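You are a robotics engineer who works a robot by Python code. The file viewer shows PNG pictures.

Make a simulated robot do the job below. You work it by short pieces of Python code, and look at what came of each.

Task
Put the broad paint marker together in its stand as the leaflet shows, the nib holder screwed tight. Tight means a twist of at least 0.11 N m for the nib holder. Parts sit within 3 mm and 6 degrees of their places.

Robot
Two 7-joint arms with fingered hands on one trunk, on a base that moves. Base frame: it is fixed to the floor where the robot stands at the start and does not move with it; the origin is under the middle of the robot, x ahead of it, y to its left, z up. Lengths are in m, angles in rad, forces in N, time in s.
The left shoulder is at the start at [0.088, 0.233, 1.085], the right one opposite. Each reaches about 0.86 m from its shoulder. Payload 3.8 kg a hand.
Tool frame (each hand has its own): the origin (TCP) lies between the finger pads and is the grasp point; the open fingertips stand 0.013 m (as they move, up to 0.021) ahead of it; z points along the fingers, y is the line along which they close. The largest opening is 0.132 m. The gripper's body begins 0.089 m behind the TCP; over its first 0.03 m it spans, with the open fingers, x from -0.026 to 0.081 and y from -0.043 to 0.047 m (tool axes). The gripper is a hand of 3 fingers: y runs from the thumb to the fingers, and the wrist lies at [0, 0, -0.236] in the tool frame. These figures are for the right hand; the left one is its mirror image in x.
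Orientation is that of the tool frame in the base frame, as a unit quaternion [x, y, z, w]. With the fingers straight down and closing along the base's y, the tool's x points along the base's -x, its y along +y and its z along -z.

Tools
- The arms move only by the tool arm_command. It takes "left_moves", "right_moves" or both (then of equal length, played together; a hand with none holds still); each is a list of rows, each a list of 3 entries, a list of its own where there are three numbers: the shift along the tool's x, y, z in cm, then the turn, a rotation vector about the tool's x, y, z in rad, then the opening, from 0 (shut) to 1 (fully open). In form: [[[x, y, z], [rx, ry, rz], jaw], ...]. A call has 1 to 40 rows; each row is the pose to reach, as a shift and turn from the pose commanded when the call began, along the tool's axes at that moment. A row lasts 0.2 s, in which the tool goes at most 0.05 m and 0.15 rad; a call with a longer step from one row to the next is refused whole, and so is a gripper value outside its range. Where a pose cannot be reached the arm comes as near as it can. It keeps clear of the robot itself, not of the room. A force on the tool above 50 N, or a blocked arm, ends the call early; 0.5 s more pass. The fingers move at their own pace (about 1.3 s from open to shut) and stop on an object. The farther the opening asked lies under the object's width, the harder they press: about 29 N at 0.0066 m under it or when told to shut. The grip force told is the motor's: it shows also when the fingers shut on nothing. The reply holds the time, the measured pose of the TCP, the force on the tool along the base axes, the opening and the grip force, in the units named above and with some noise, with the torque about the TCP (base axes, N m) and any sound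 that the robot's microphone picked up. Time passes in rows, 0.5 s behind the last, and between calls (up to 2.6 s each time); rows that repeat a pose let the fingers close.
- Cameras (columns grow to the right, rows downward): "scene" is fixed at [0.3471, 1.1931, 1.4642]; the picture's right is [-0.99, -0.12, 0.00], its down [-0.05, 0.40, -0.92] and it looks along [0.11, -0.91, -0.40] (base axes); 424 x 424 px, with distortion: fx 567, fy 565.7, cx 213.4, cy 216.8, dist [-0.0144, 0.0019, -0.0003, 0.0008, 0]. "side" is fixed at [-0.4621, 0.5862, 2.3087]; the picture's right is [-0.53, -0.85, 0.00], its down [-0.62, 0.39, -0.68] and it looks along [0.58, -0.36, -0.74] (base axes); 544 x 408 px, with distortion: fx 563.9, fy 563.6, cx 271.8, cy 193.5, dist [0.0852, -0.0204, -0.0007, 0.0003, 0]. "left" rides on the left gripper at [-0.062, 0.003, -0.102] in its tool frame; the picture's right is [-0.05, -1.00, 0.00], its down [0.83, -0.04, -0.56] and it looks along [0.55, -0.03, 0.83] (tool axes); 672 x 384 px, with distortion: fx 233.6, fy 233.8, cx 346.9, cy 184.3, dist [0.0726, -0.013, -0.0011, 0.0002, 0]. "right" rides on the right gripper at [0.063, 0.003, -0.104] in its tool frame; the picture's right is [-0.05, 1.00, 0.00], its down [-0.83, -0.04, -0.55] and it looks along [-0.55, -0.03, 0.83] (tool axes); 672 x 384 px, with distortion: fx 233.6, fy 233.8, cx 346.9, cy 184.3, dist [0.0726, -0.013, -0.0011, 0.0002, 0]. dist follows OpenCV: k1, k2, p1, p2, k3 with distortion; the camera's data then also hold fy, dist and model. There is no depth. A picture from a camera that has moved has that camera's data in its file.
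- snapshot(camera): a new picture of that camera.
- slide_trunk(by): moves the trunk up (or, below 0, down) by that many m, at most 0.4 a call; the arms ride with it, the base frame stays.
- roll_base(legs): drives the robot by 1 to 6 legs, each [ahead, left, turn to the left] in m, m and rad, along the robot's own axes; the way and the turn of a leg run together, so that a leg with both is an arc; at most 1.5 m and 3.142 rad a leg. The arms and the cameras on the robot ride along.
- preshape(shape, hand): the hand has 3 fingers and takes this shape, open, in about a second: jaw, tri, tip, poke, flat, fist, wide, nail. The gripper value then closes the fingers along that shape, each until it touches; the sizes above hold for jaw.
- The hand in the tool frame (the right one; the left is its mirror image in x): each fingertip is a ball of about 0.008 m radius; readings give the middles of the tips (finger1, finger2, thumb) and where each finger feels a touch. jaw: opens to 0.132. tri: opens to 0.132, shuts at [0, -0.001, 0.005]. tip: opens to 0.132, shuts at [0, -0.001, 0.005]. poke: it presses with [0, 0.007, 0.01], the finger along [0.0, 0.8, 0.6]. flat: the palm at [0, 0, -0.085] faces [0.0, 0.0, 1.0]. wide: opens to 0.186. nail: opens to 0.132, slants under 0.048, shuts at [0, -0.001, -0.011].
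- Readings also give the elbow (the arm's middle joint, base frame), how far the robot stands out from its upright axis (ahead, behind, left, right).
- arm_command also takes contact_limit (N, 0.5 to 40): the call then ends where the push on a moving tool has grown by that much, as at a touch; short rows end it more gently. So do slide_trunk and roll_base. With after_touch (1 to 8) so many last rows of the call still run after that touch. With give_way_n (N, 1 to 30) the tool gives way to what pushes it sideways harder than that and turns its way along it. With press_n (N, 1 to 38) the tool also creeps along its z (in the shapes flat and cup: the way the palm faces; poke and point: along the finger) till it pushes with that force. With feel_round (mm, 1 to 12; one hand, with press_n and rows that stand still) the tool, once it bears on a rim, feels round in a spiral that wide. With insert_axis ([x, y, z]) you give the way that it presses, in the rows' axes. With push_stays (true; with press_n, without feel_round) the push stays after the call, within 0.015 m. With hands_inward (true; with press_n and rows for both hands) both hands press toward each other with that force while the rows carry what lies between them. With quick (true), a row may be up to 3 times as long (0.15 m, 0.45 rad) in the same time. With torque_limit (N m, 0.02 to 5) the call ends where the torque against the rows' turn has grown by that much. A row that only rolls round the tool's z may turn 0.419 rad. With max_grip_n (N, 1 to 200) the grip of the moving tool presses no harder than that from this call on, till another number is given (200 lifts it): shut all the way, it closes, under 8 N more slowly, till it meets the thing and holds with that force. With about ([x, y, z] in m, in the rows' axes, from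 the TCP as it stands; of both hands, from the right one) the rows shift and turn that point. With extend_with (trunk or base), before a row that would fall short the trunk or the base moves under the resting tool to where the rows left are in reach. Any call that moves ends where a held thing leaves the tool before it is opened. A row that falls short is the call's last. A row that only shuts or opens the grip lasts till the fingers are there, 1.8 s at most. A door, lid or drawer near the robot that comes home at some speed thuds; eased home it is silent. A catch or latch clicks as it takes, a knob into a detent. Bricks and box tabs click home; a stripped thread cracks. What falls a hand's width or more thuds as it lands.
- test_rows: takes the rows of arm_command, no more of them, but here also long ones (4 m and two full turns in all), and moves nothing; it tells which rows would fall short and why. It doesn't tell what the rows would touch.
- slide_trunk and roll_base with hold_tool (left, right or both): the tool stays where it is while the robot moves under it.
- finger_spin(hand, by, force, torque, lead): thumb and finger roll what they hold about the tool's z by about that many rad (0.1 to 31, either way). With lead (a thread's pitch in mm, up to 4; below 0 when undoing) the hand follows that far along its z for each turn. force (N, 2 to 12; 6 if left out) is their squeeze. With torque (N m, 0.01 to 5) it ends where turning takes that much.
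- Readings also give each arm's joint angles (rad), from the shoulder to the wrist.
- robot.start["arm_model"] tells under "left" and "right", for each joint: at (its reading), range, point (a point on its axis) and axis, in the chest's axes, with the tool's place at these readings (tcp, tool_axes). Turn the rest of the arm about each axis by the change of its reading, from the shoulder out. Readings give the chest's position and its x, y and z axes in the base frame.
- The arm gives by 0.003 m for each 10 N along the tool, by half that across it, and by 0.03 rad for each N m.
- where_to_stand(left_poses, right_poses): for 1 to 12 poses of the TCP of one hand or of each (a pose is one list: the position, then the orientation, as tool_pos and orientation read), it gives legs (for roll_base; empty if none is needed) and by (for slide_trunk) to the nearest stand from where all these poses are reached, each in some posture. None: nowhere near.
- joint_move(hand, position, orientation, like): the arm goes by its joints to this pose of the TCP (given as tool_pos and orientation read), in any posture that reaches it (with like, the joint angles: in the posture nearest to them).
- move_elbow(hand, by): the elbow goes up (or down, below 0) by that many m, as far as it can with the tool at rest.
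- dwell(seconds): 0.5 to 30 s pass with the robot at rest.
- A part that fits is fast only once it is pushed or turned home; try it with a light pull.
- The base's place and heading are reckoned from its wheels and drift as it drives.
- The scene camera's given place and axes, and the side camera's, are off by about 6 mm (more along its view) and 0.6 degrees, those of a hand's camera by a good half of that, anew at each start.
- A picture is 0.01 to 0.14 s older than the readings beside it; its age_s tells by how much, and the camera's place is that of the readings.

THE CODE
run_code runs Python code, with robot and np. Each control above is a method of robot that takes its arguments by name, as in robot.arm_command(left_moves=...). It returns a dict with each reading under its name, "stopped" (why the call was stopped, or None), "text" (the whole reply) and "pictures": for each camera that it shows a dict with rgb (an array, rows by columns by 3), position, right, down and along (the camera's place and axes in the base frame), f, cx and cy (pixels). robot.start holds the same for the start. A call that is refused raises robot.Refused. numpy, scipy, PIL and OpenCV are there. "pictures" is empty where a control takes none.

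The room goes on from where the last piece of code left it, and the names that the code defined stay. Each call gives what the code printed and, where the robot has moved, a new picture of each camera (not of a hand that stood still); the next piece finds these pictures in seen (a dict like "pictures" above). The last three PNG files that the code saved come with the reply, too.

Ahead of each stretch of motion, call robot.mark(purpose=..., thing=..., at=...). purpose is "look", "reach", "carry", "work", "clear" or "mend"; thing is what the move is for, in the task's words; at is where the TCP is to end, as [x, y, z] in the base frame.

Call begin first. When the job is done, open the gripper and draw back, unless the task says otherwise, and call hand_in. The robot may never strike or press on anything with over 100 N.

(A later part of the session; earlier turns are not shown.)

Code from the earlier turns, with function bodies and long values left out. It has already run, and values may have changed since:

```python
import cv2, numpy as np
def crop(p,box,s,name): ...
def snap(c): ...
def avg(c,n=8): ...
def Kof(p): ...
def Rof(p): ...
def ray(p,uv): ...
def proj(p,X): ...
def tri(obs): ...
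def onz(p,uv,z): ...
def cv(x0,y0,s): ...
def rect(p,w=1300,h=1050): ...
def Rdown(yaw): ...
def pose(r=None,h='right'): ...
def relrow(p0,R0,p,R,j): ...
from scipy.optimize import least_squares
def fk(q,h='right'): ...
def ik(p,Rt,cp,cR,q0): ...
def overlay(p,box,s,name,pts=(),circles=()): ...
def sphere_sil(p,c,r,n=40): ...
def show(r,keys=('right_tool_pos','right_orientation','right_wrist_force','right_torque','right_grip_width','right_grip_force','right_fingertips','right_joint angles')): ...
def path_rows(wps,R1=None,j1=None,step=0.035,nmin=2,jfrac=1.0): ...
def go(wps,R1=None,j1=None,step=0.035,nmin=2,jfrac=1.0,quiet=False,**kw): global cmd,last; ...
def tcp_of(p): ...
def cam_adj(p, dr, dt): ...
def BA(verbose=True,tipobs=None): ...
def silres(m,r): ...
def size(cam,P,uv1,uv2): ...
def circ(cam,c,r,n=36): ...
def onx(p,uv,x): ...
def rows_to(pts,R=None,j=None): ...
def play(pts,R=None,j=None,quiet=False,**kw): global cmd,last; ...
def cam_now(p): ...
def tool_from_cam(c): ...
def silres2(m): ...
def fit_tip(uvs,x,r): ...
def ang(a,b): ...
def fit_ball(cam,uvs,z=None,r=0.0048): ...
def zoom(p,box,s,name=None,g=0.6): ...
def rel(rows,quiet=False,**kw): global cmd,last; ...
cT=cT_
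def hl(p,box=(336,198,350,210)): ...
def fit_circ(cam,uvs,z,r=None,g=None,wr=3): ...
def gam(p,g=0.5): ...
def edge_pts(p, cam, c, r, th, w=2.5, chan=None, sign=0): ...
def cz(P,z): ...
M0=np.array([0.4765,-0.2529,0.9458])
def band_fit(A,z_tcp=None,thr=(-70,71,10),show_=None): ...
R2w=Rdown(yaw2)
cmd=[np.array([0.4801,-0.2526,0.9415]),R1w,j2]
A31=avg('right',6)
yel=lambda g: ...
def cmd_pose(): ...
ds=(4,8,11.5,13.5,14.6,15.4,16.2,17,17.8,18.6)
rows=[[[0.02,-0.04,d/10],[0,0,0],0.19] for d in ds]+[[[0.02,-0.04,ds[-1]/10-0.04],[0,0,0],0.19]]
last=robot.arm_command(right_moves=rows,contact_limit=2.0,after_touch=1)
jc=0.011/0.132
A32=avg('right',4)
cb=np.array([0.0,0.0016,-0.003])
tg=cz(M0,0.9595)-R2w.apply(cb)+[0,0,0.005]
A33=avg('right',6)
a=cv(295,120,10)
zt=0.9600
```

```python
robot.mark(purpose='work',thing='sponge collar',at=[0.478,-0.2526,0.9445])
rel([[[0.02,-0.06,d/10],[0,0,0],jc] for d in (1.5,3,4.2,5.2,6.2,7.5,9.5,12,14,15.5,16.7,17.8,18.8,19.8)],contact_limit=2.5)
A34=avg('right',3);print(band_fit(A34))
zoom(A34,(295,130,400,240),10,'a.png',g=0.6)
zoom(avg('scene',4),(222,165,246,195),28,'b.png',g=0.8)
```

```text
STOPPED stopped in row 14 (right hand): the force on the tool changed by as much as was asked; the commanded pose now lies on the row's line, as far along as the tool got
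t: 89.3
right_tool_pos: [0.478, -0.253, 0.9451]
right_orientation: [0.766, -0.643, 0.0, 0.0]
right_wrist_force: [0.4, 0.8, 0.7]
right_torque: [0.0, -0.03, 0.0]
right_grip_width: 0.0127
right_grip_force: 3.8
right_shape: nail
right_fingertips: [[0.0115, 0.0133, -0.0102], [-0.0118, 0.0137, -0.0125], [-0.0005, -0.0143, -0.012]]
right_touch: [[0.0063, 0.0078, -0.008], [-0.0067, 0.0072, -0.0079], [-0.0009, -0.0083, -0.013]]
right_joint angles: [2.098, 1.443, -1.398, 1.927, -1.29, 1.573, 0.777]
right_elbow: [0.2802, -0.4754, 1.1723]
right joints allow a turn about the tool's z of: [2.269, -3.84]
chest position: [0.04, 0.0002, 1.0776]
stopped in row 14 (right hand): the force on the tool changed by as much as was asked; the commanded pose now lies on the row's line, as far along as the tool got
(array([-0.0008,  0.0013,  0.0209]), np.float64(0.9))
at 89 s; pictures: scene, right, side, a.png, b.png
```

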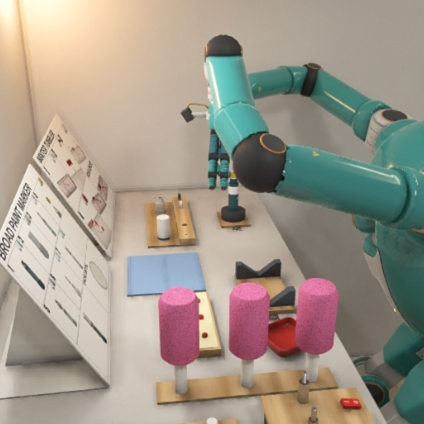

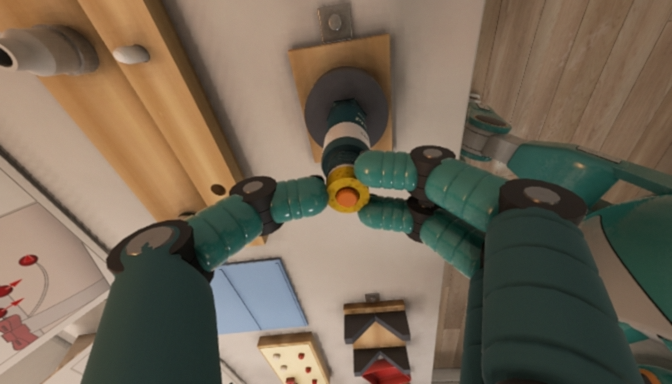

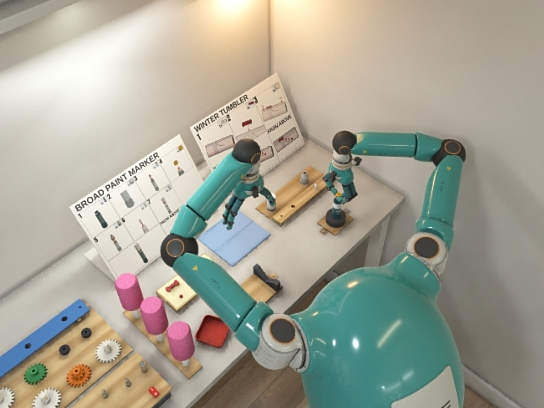

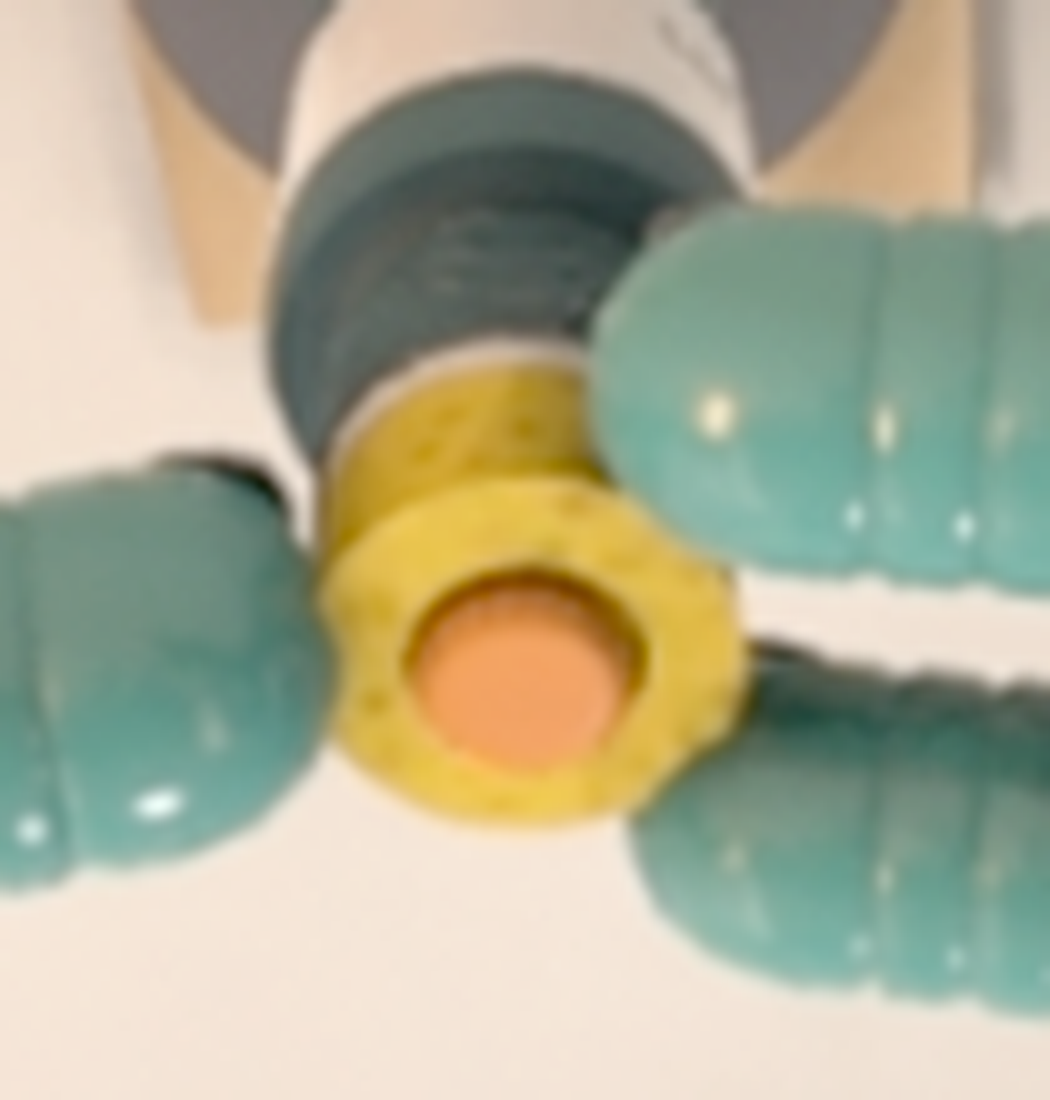

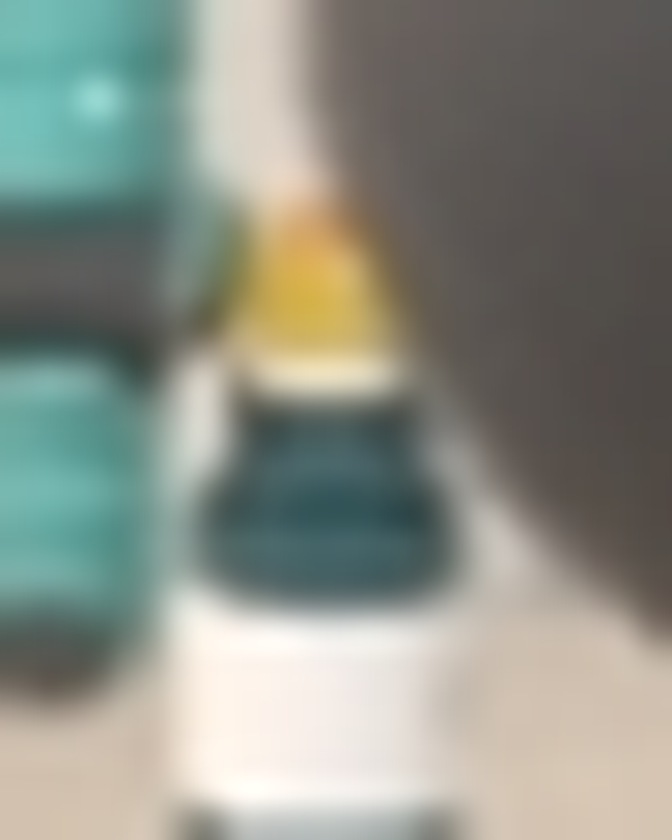

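```python
a=cv(135,50,8)
c31c=cam_now(A31)
print('top in',fit_circ(c31c,[a(103,570),a(135,515),a(200,497),a(290,520),a(370,580),a(422,660),a(415,735),a(340,773),a(250,755),a(160,695),a(115,630)],0.8715)[0].round(4))
print('top out',fit_circ(c31c,[a(100,450),a(200,437),a(310,470),a(420,550),a(490,670),a(485,765),a(400,818),a(300,818)],0.8715)[0].round(4))
Hc=fit_circ(c31c,[a(103,570),a(135,515),a(200,497),a(290,520),a(370,580),a(422,660),a(415,735),a(340,773),a(250,755),a(160,695),a(115,630)],0.8715)[0][:2]
def ring(cam,uvs,c):
    f=lambda v:[np.linalg.norm(onz(cam,uv,v[0])[:2]-c)*1000-v[1]*1000 for uv in uvs]
    s=least_squares(f,[0.84,0.013],x_scale=1e-3);return s.x.round(4),np.abs(s.fun).max().round(2)
print('cyl top',ring(c31c,[a(158,400),a(190,290),a(280,230),a(400,218),a(520,255),a(640,335),a(730,450),a(778,580),a(770,690),a(700,755),a(600,782)],Hc))
print('cyl base',ring(c31c,[a(520,160),a(620,160),a(720,200),a(820,295),a(890,400),a(905,520),a(870,620)],Hc))
print('knurl top',ring(c31c,[a(390,180),a(450,125),a(540,104),a(650,125),a(760,195),a(860,295),a(925,420),a(935,540),a(890,635),a(810,680)],Hc))
print('knurl base',ring(c31c,[a(650,88),a(760,110),a(860,175),a(950,275),a(995,390),a(992,480)],Hc))
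rel([[[0,0,0],[0,0,0],jc]]*4,press_n=4)
```

```text
top in [ 0.6847 -0.2664  0.0059]
top out [ 0.6845 -0.2664  0.0083]
cyl top (array([0.8551, 0.0137]), np.float64(0.51))
cyl base (array([0.8381, 0.0142]), np.float64(0.59))
knurl top (array([0.8372, 0.0157]), np.float64(0.48))
knurl base (array([0.8248, 0.0155]), np.float64(0.16))
STOPPED None
t: 90.3
right_tool_pos: [0.4779, -0.2529, 0.9446]
right_orientation: [0.766, -0.643, 0.0, 0.0]
right_wrist_force: [-0.7, -0.3, 3.6]
right_mean force: [-0.08, -0.14, 2.8]
right_torque: [-0.03, 0.04, 0.0]
right_grip_width: 0.0131
right_grip_force: 4.2
right_shape: nail
right_fingertips: [[0.0125, 0.0128, -0.0121], [-0.0118, 0.0137, -0.0125], [-0.0005, -0.0143, -0.012]]
right_touch: [[0.007, 0.0078, -0.0062], [-0.0067, 0.0077, -0.0069], [-0.0009, -0.0084, -0.013]]
right_joint angles: [2.096, 1.443, -1.398, 1.927, -1.292, 1.571, 0.777]
right_elbow: [0.2808, -0.4789, 1.1733]
right joints allow a turn about the tool's z of: [2.269, -3.84]
chest position: [0.0398, 0.0003, 1.0776]
at 90 s; pictures: scene, side
```

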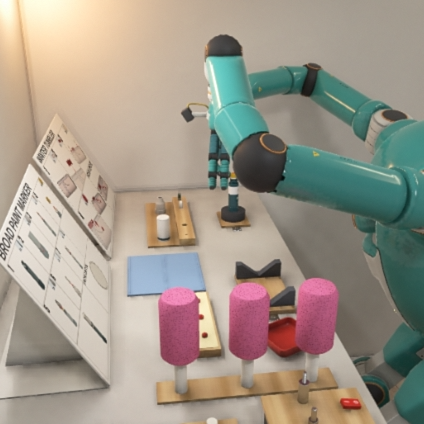

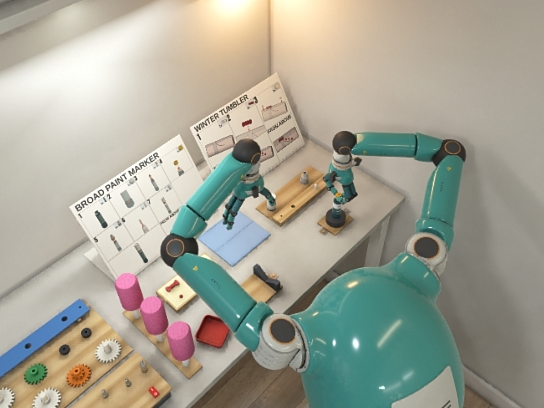

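```python
cmd[0]=cmd_pose();print(cmd[0])
yaw3=np.radians(194.7);R3w=Rdown(yaw3)
H0=np.array([0.6849,-0.2667,0.8715])
tg=H0-R3w.apply([0,0.0016,0]);tg[2]=0.858
robot.mark(purpose='clear',thing='sponge collar',at=[0.478,-0.2526,0.965])
rel([[[0,0,-0.05],[0,0,0],0.25],[[0,0,-0.3],[0,0,0],0.25],[[0,0,-1.2],[0,0,0],0.25],[[0,0,-2.2],[0,0,0],0.25]],quiet=True,max_grip_n=10)
A35=snap('right')
robot.mark(purpose='reach',thing='nib holder',at=[float(tg[0]),float(tg[1]),0.833])
go([[0.50,-0.254,0.975],[0.59,-0.26,0.96],[0.672,-0.265,0.905],tg],R1=R3w,step=0.028)
A36=avg('right',6);c36=cam_now(A36);pt,Rt=tool_from_cam(c36);ht=Rt.inv().apply(H0-pt);print(pt,ht,cmd[0],cmd_pose())
cT['rgb']=A36['rgb']
overlay(gam(cT,0.7),(270,100,430,250),7,'a.png',circles=[circ(cT,ht,0.0057),circ(cT,ht,0.008),circ(cT,ht+[0,0,0.0466],0.015),circ(cT,ht+[0,0,0.0165],0.0135)])
zoom(A35,(295,110,400,220),8,'b.png',g=0.6)
```

```text
[ 0.47799331 -0.25222818  0.94213333]
t: 97.1
right_tool_pos: [0.684, -0.2651, 0.8583]
right_orientation: [0.992, 0.128, -0.001, 0.001]
right_wrist_force: [-0.3, 0.1, -0.1]
right_torque: [0.01, 0.0, -0.03]
right_grip_width: 0.0338
right_grip_force: 0.0
right_shape: nail
right_fingertips: [[0.0124, 0.0249, -0.0107], [-0.0117, 0.025, -0.0121], [-0.0002, -0.0246, -0.0116]]
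right_joint angles: [1.944, 0.838, -1.374, 0.752, -1.477, 1.552, -1.487]
right_elbow: [0.398, -0.3388, 1.1]
right joints allow a turn about the tool's z of: [4.538, -1.396]
chest position: [0.0393, -0.0003, 1.0793]
[ 0.68439847 -0.26597768  0.85950946] [ 0.00028085  0.00083682 -0.0119903 ] [ 0.68449399 -0.26515237  0.858     ] [ 0.68436543 -0.264885    0.85786667]
at 97 s; pictures: scene, right, side, a.png, b.png
```

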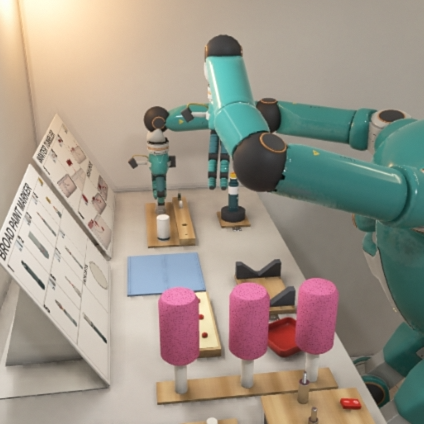

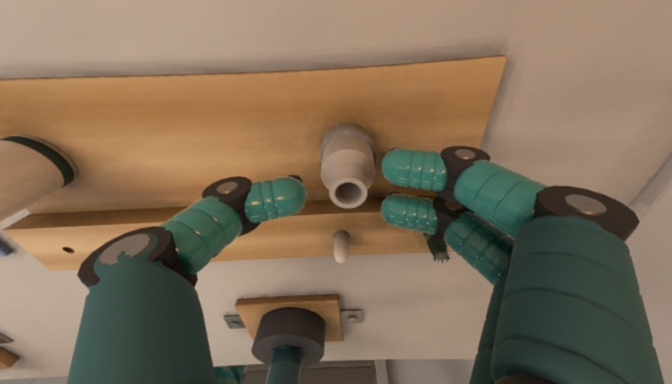

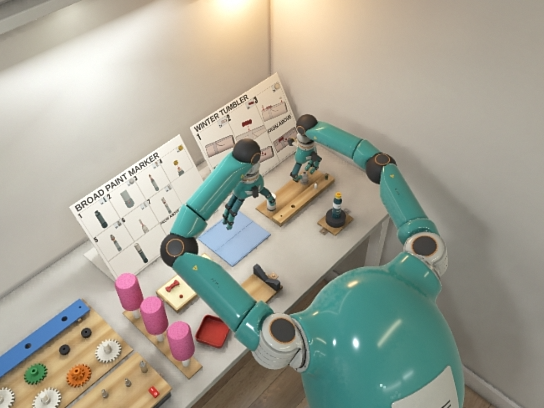

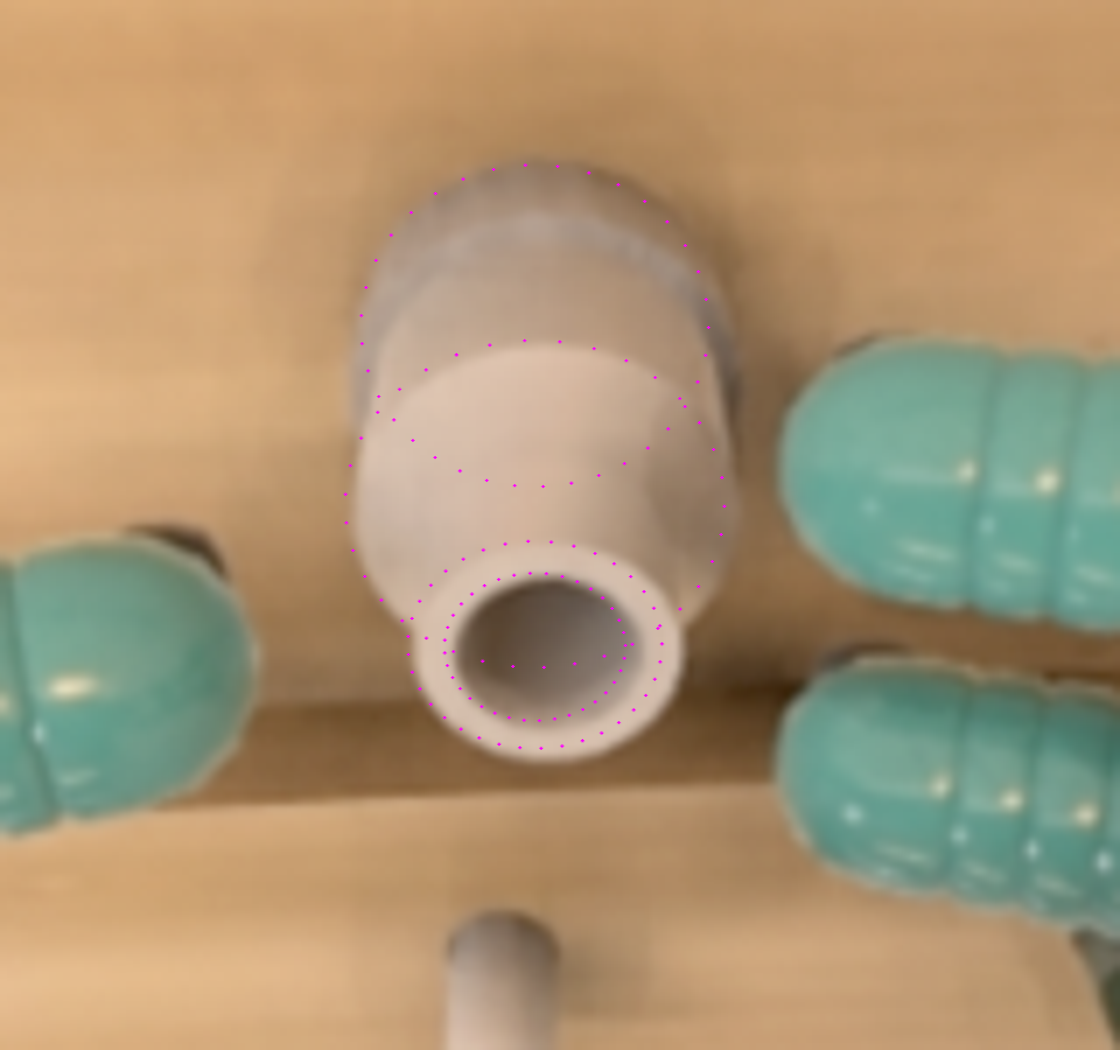

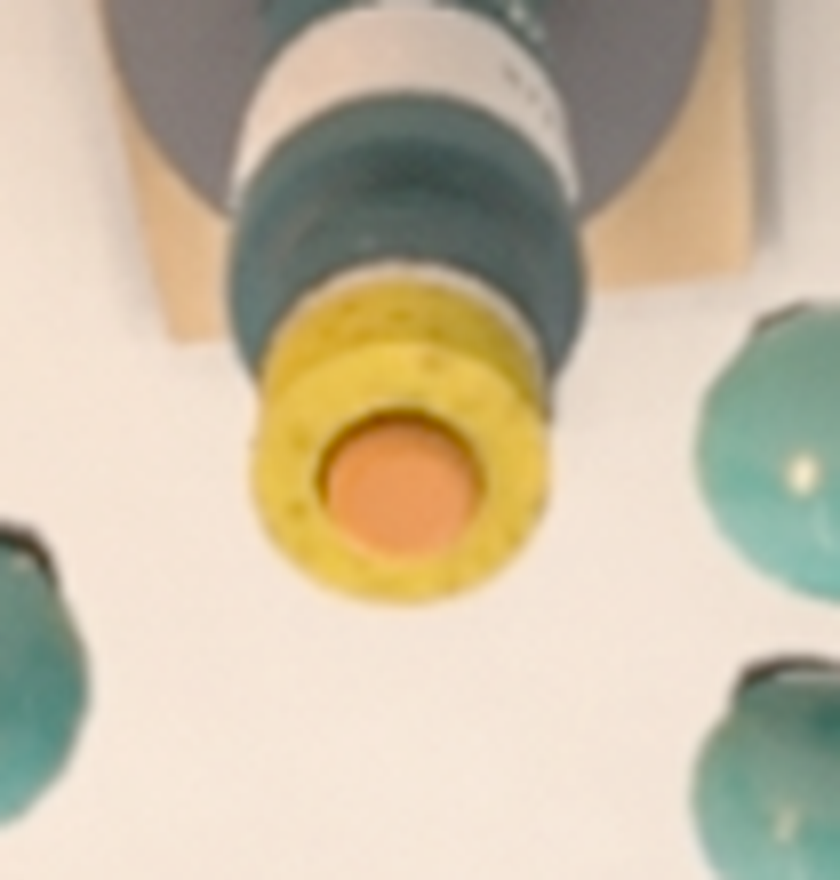

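```python
jh=0.018/0.132
rel([[[0,0,2.5*f],[0,0,0],0.25] for f in (0.2,0.55,0.85,1.0)]+[[[0,0,2.5],[0,0,0],jh]]*3,max_grip_n=8)
A37=avg('right',3);cT['rgb']=A37['rgb']
zoom(A37,(280,130,420,270),8,'a.png',g=0.7)
```

```text
t: 99.6
right_tool_pos: [0.6844, -0.2637, 0.8333]
right_orientation: [0.992, 0.127, -0.001, 0.0]
right_wrist_force: [-0.7, 0.1, 0.0]
right_mean force: [0.05, 0.2, -0.02]
right_torque: [-0.01, 0.02, 0.02]
right_grip_width: 0.0223
right_grip_force: 7.7
right_shape: nail
right_fingertips: [[0.0128, 0.0171, -0.011], [-0.0124, 0.0186, -0.0102], [0.0008, -0.0209, -0.0123]]
right_touch: [[0.0079, 0.0127, -0.0022], [-0.0072, 0.0144, -0.0034], [-0.0014, -0.0154, -0.0059]]
right_joint angles: [1.906, 0.824, -1.375, 0.747, -1.484, 1.51, -1.487]
right_elbow: [0.3973, -0.3372, 1.0867]
right joints allow a turn about the tool's z of: [4.538, -1.396]
chest position: [0.0393, -0.0003, 1.0793]
at 100 s; pictures: scene, right, side, a.png
```

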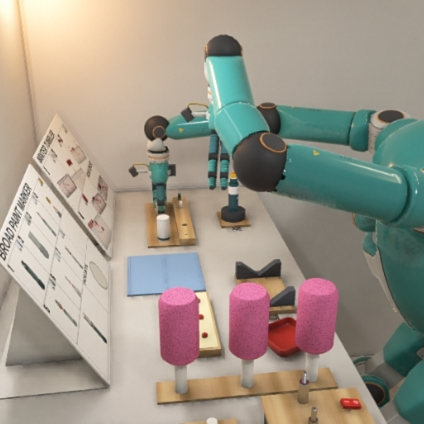

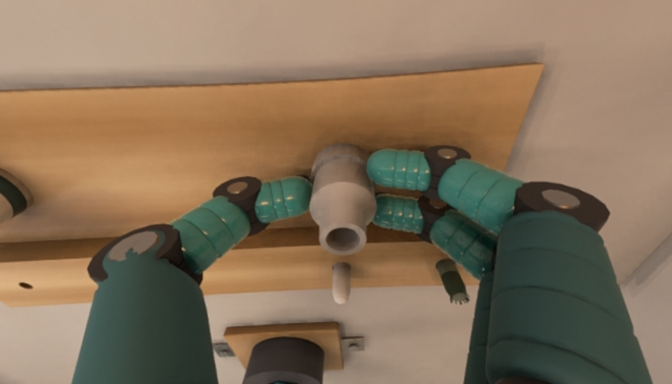

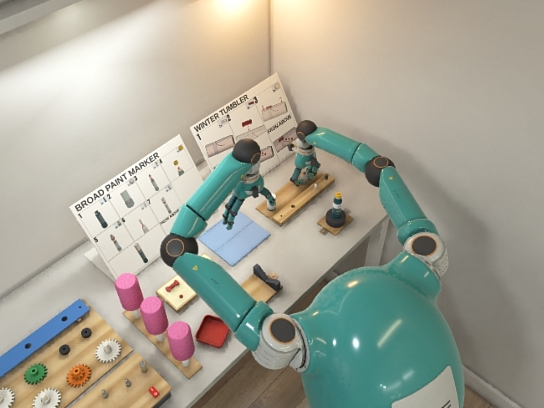

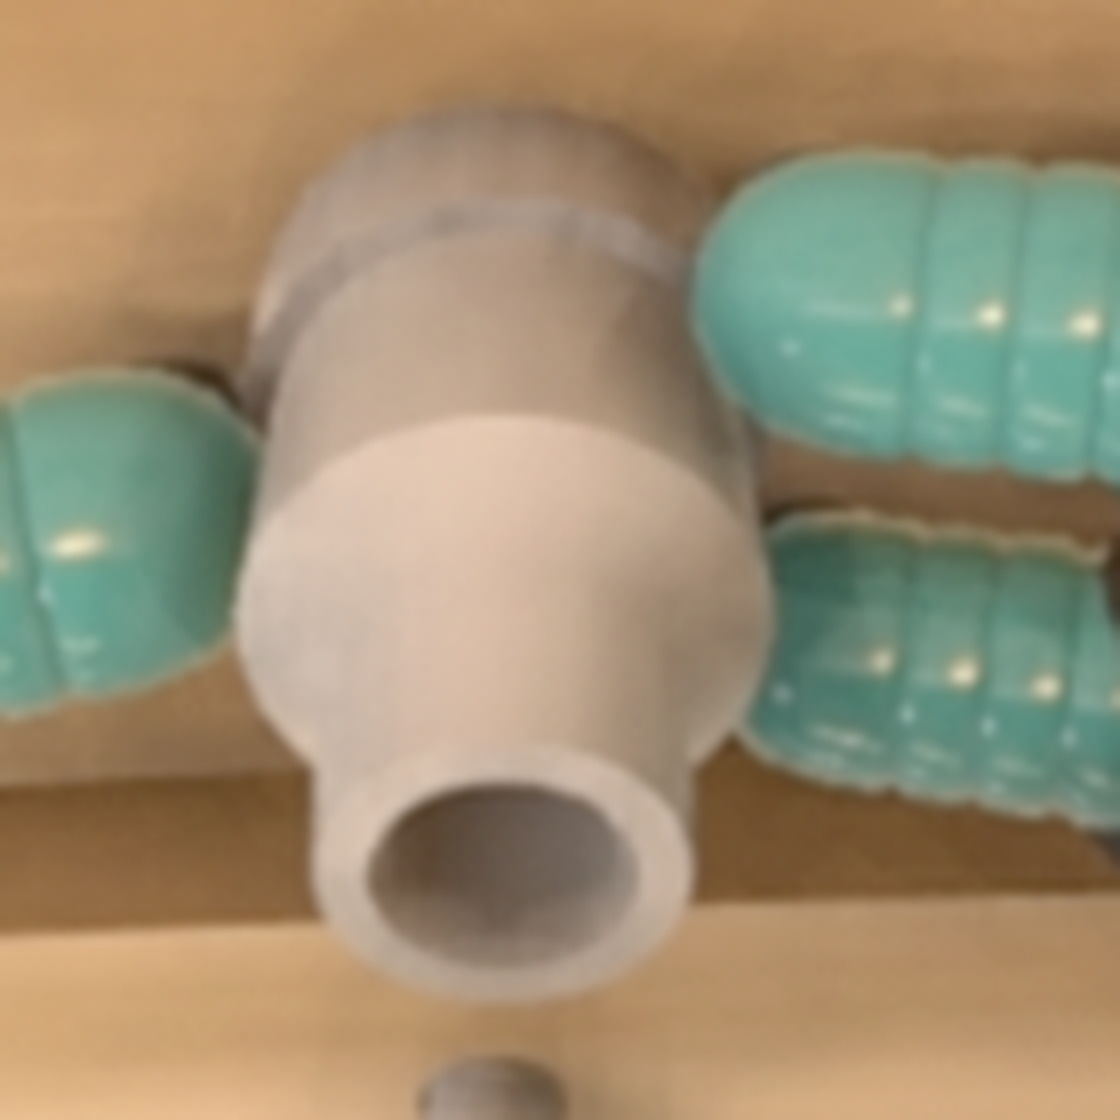

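```python
a=cv(280,130,8)
print('top',fit_circ(cT,[a(368,870),a(410,808),a(505,782),a(595,808),a(638,875),a(600,940),a(505,968),a(410,940)],-0.0382)[0].round(4))
print('cyl',fit_circ(cT,[a(238,620),a(265,525),a(370,440),a(505,414),a(640,445),a(745,530),a(773,620),a(740,720),a(275,720)],-0.0217)[0].round(4))
print('base',fit_circ(cT,[a(255,310),a(300,200),a(390,125),a(500,103),a(610,122),a(700,190)],0.0084,g=[0,0])[0].round(4))
yaw4=np.radians(290);R4w=Rdown(yaw4)
hb=np.array([0.0,0.0,0.0084])
tg=cz(M0,0.9595)-R4w.apply(hb)+[0,0,0.006];print(tg)
robot.mark(purpose='carry',thing='nib holder',at=[float(tg[0]),float(tg[1]),0.948])
rel([[[0,0,-d],[0,0,0],jh] for d in (0.3,1.0,2.2,3.6)],quiet=True)
A38=snap('right')
go([[0.665,-0.264,0.915],[0.60,-0.26,0.968],[0.50,-0.254,0.984],tg],R1=R4w,step=0.03)
A39=avg('right',6);print(band_fit(A39),cmd[0],cmd_pose());cT['rgb']=A39['rgb']
zoom(A39,(280,90,420,270),6.5,'a.png',g=0.6)
zoom(avg('scene',6),(215,150,255,195),20,'b.png',g=0.8)
```

```text
top [-0.0011 -0.0005  0.0058]
cyl [-0.0011 -0.0006  0.0136]
base [-0.0009 -0.0009  0.0159]
[ 0.4765 -0.2529  0.9739]
t: 104.8
right_tool_pos: [0.4767, -0.2535, 0.9743]
right_orientation: [0.574, 0.819, 0.0, -0.001]
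right_wrist_force: [0.1, 0.0, 1.1]
right_torque: [-0.01, 0.01, -0.01]
right_grip_width: 0.0222
right_grip_force: 8.2
right_shape: nail
right_fingertips: [[0.0128, 0.0171, -0.011], [-0.0124, 0.0186, -0.0102], [0.0008, -0.0209, -0.0123]]
right_touch: [[0.0073, 0.013, -0.0035], [-0.0063, 0.0136, -0.0042], [-0.0021, -0.0146, -0.0066]]
right_joint angles: [2.012, 1.429, -1.183, 1.895, -1.281, 1.716, -2.527]
right_elbow: [0.2885, -0.4799, 1.1613]
right joints allow a turn about the tool's z of: [5.585, -0.524]
chest position: [0.0396, -0.0002, 1.0748]
(array([0.0013, 0.0009, 0.0514]), np.float64(0.37)) [ 0.4765 -0.2529  0.9739] [ 0.47750099 -0.25306318  0.97416667]
at 105 s; pictures: scene, right, side, a.png, b.png
```

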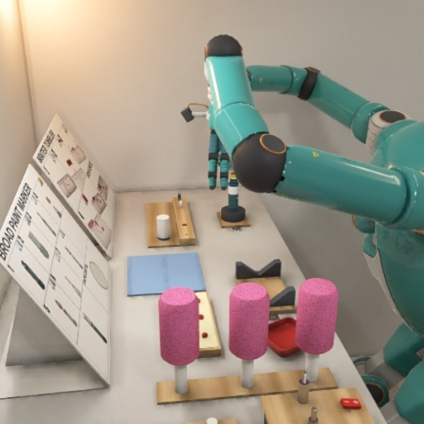

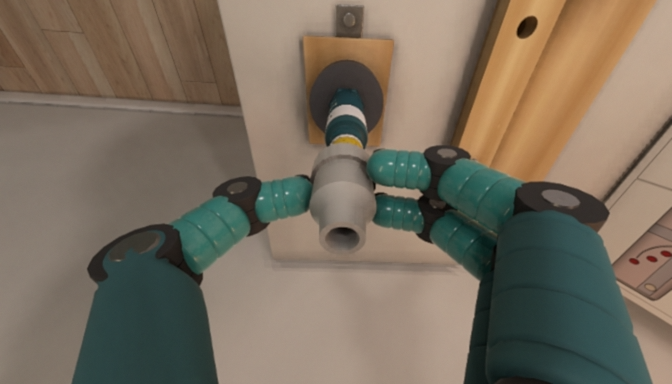

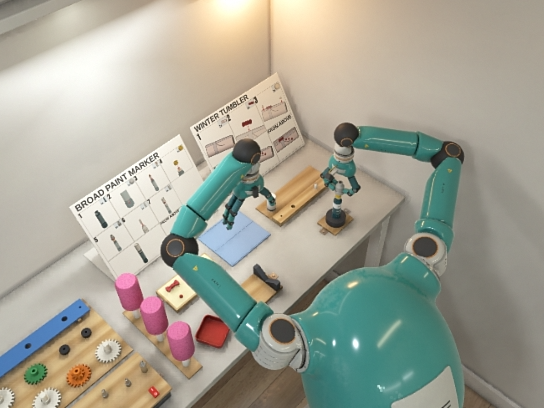

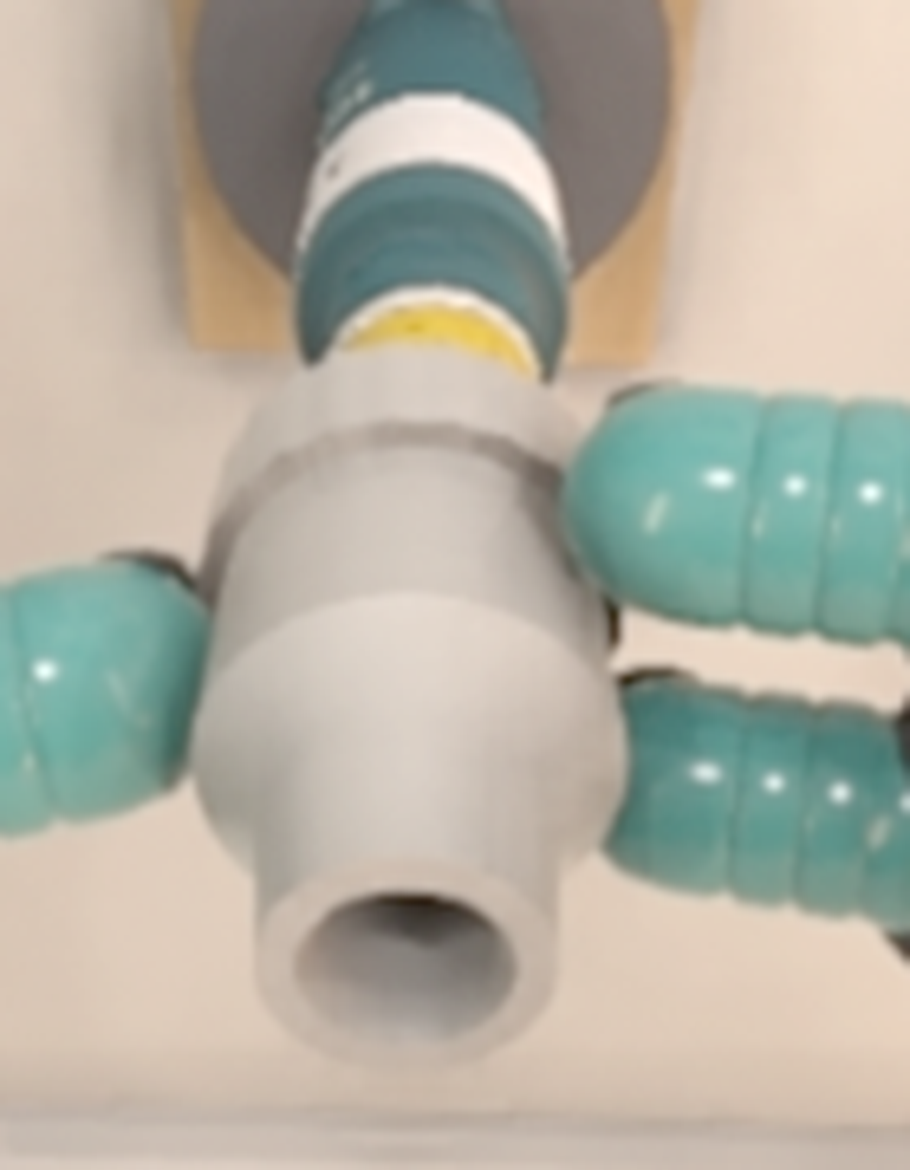

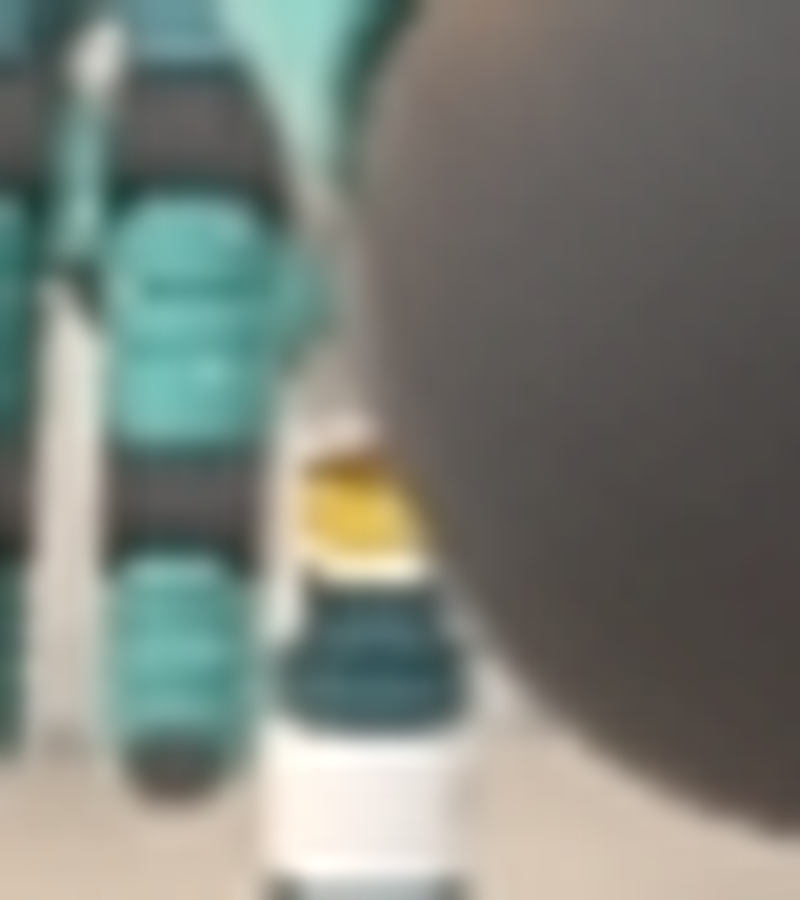

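```python
a=cv(280,90,6.5)
print('top',fit_circ(cT,[a(294,965),a(330,912),a(405,892),a(480,912),a(516,965),a(485,1022),a(405,1045),a(325,1020)],-0.0382)[0].round(4))
print('base',fit_circ(cT,[a(205,530),a(230,450),a(300,378),a(410,346),a(500,362),a(570,415)],0.0084,g=[0,0])[0].round(4))
print('flange',fit_circ(cT,[a(325,355),a(360,310),a(430,286),a(490,300),a(530,340),a(545,378)],0.975-0.9458,0.0099,g=[0,0.001])[0].round(4))
rel([[[0.14,0.16,d],[0,0,0],jh] for d in (0.2,0.5,0.6)],quiet=True)
A40=avg('right',6);print(band_fit(A40),band_fit(A40,z_tcp=cmd[0][2]),cmd[0],last['right_tool_pos'],last['right_wrist_force']);cT['rgb']=A40['rgb']
zoom(A40,(300,100,390,190),12,'a.png',g=0.7)
```

```text
top [-0.0009 -0.0006  0.0059]
base [-0.0016 -0.0007  0.0164]
flange [0.0014 0.001  0.0099]
(array([-0.0004, -0.0007,  0.0438]), np.float64(0.27)) (array([-0.0003, -0.0007,  0.0434]), np.float64(0.25)) [ 0.47752468 -0.2510372   0.9679    ] [0.4773, -0.2518, 0.9688] [0.4, 0.0, -0.7]
at 106 s; pictures: scene, right, side, a.png
```

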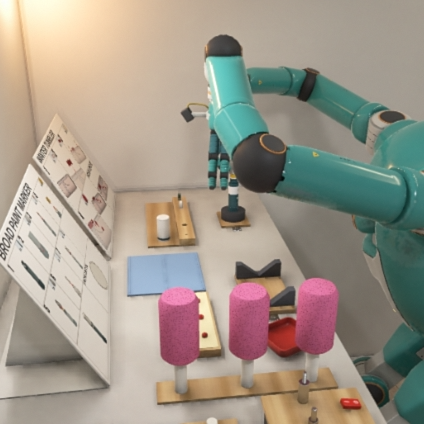

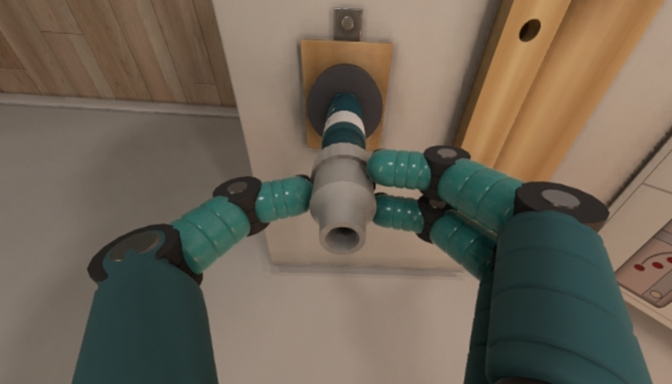

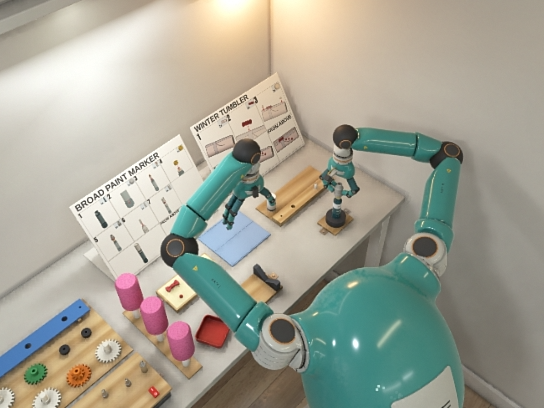

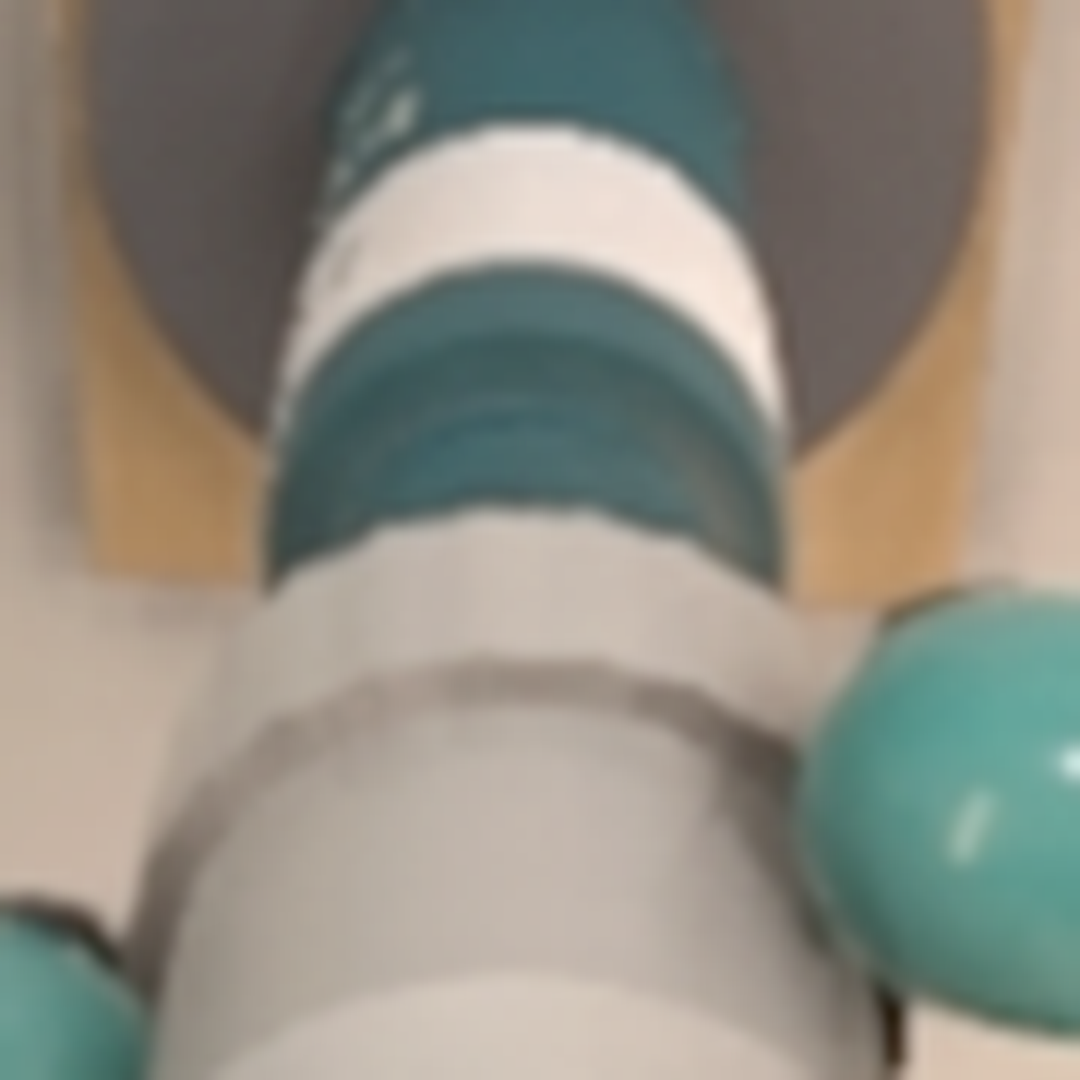

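```python
robot.mark(purpose='work',thing='nib holder',at=[0.4775,-0.251,0.941])
rel([[[0,0,d/10],[0,0,0],jh] for d in (1.5,3,4.5,6.5,9,11.5,13.3,14.8,16.3,17.8,19.3,20.8,22.3,23.8,25.3,26.8,28)],contact_limit=2.5)
A41=avg('right',3);print(band_fit(A41,thr=(-60,61,10)));cT['rgb']=A41['rgb']
zoom(A41,(280,110,420,270),7,'a.png',g=0.7)
zoom(avg('scene',4),(215,150,255,195),20,'b.png',g=0.8)
```

```text
STOPPED stopped in row 14 (right hand): the force on the tool changed by as much as was asked; the commanded pose now lies on the row's line, as far along as the tool got
t: 108.8
right_tool_pos: [0.4775, -0.2526, 0.9493]
right_orientation: [0.575, 0.818, 0.0, -0.002]
right_wrist_force: [0.1, 0.7, 1.0]
right_torque: [0.03, 0.02, 0.0]
right_grip_width: 0.0222
right_grip_force: 8.2
right_shape: nail
right_fingertips: [[0.0128, 0.0171, -0.011], [-0.0124, 0.0186, -0.0102], [0.0008, -0.0209, -0.0123]]
right_touch: [[0.007, 0.0132, -0.0026], [-0.0067, 0.0139, -0.0045], [-0.0014, -0.0158, -0.0047]]
right_joint angles: [1.97, 1.422, -1.218, 1.918, -1.318, 1.651, -2.52]
right_elbow: [0.2898, -0.4772, 1.1541]
right joints allow a turn about the tool's z of: [5.585, -0.524]
chest position: [0.0403, 0.0005, 1.0777]
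stopped in row 14 (right hand): the force on the tool changed by as much as was asked; the commanded pose now lies on the row's line, as far along as the tool got
(array([ 0.    , -0.0007,  0.0244]), np.float64(0.1))
at 109 s; pictures: scene, right, side, a.png, b.png
```

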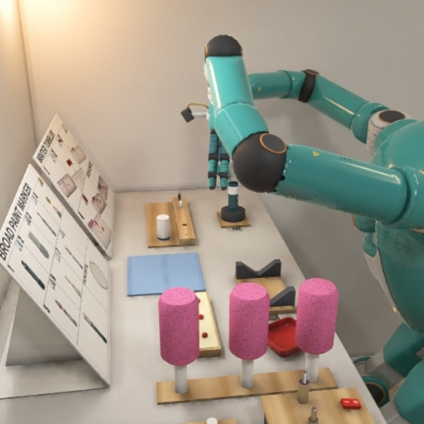

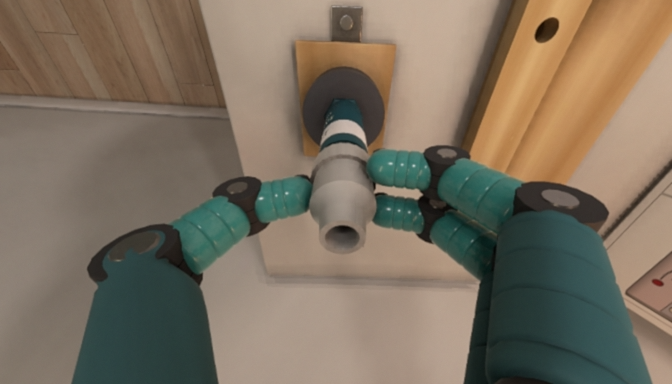

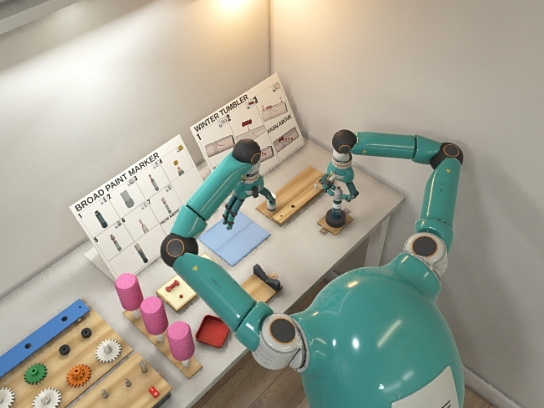

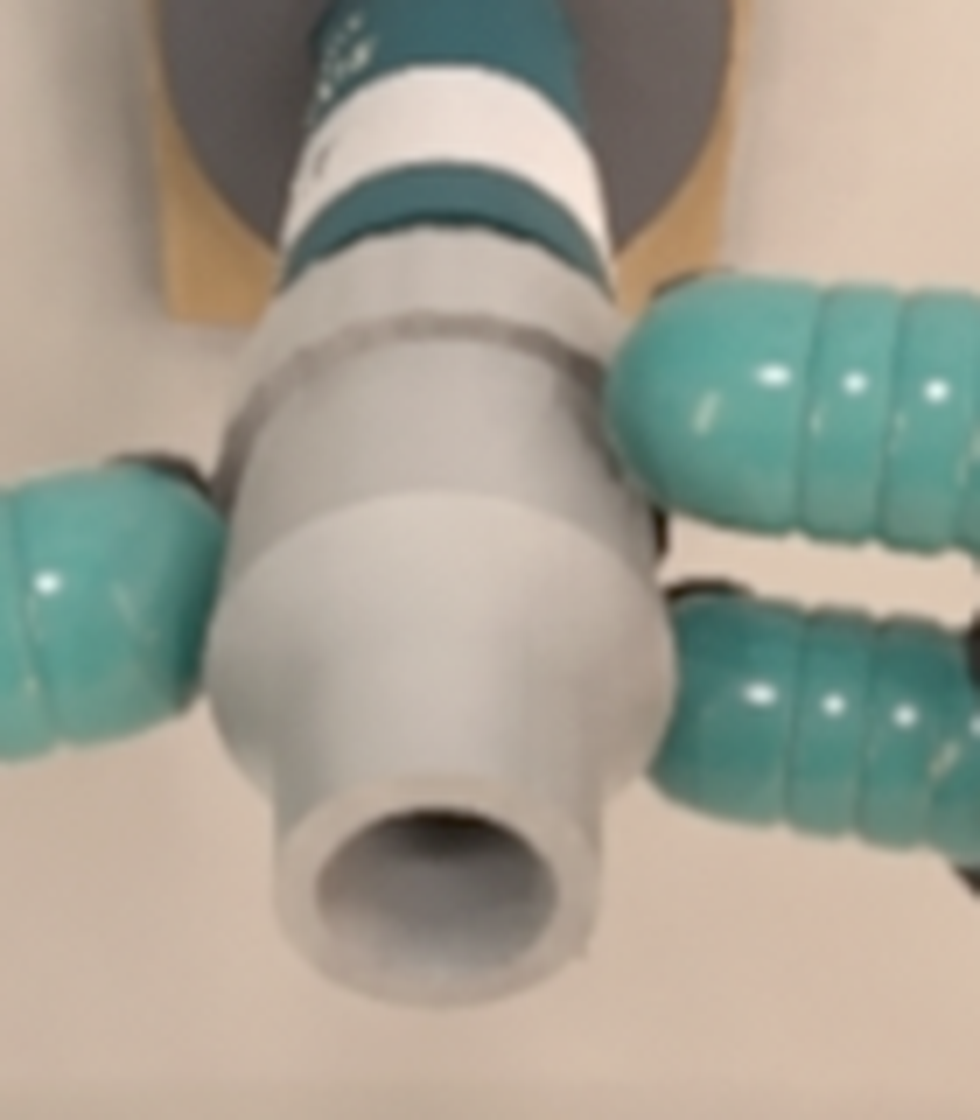

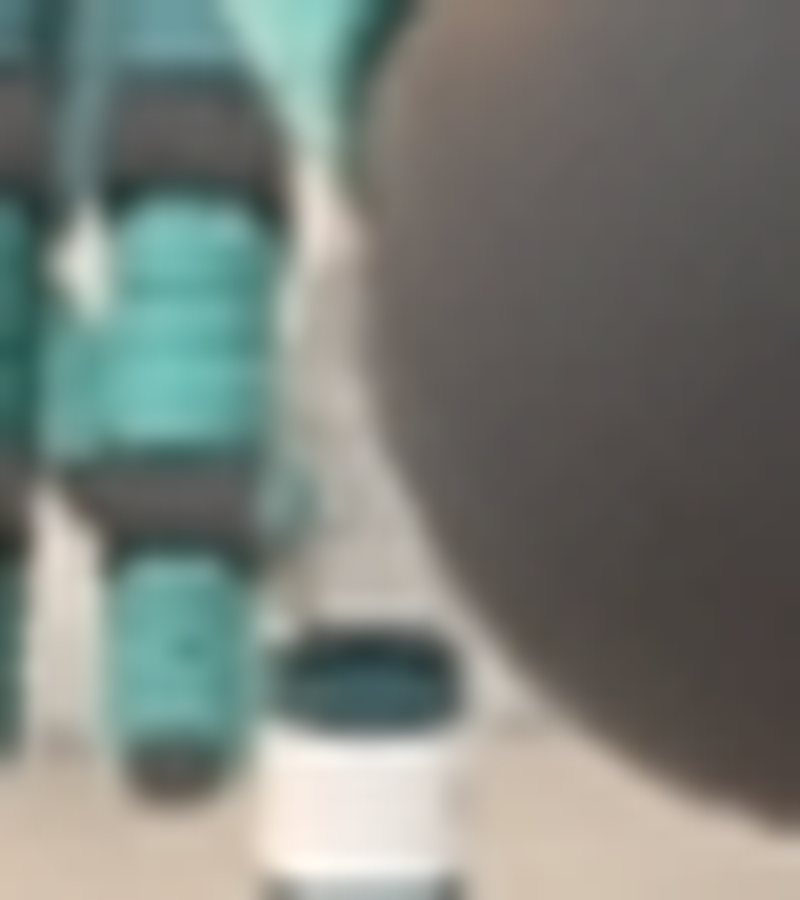

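```python
cmd[0]=cmd_pose();print(cmd[0])
ab=[-0.0006,-0.0007,0.0]
def turn(total,jaw,rate=0.38,ramp=True,**kw):
    n=int(np.ceil(abs(total)/rate))
    if ramp:
        w=np.ones(n+1);w[0]=w[-1]=0.5
    else: w=np.ones(n)
    angs=np.cumsum(w)/w.sum()*total
    return [[[0,0,0],[0,0,float(t)],jaw] for t in angs]
rows=turn(2.6,jh)
try:
    last=robot.arm_command(right_moves=rows,about=ab,press_n=3,torque_limit=0.08);show(last)
except robot.Refused as e: print('refused',e)
cmd[1]=Rdown(pose()[1].as_euler('zyx')[0]*0+np.arctan2(*(-pose()[1].apply([1,0,0]))[[1,0]]))
print(np.degrees(np.arctan2(*(-pose()[1].apply([1,0,0]))[[1,0]])))
A42=avg('right',3);print(band_fit(A42,thr=(-60,61,10)))
zoom(A42,(280,110,420,270),7,'a.png',g=0.7)
zoom(avg('scene',4),(215,150,255,195),20,'b.png',g=0.8)
```

```text
[ 0.47850099 -0.25139651  0.94816667]
t: 111.0
right_tool_pos: [0.477, -0.2527, 0.9477]
right_orientation: [0.942, -0.335, -0.002, 0.0]
right_wrist_force: [-0.9, -0.7, 2.9]
right_torque: [-0.03, -0.03, 0.0]
right_grip_width: 0.0223
right_grip_force: 7.7
right_shape: nail
right_fingertips: [[0.0128, 0.0171, -0.011], [-0.0124, 0.0186, -0.0102], [0.001, -0.0213, -0.0121]]
right_touch: [[0.0067, 0.0127, -0.0028], [-0.0074, 0.0149, -0.004], [-0.0014, -0.0162, -0.0053]]
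right_joint angles: [1.99, 1.433, -1.251, 1.923, -1.314, 1.634, 0.075]
right_elbow: [0.2856, -0.4808, 1.1586]
right joints allow a turn about the tool's z of: [2.967, -2.967]
chest position: [0.0403, 0.0006, 1.0778]
140.84640410345682
(array([ 0.0004, -0.0006,  0.0223]), np.float64(0.08))
at 111 s; pictures: scene, right, side, a.png, b.png
```

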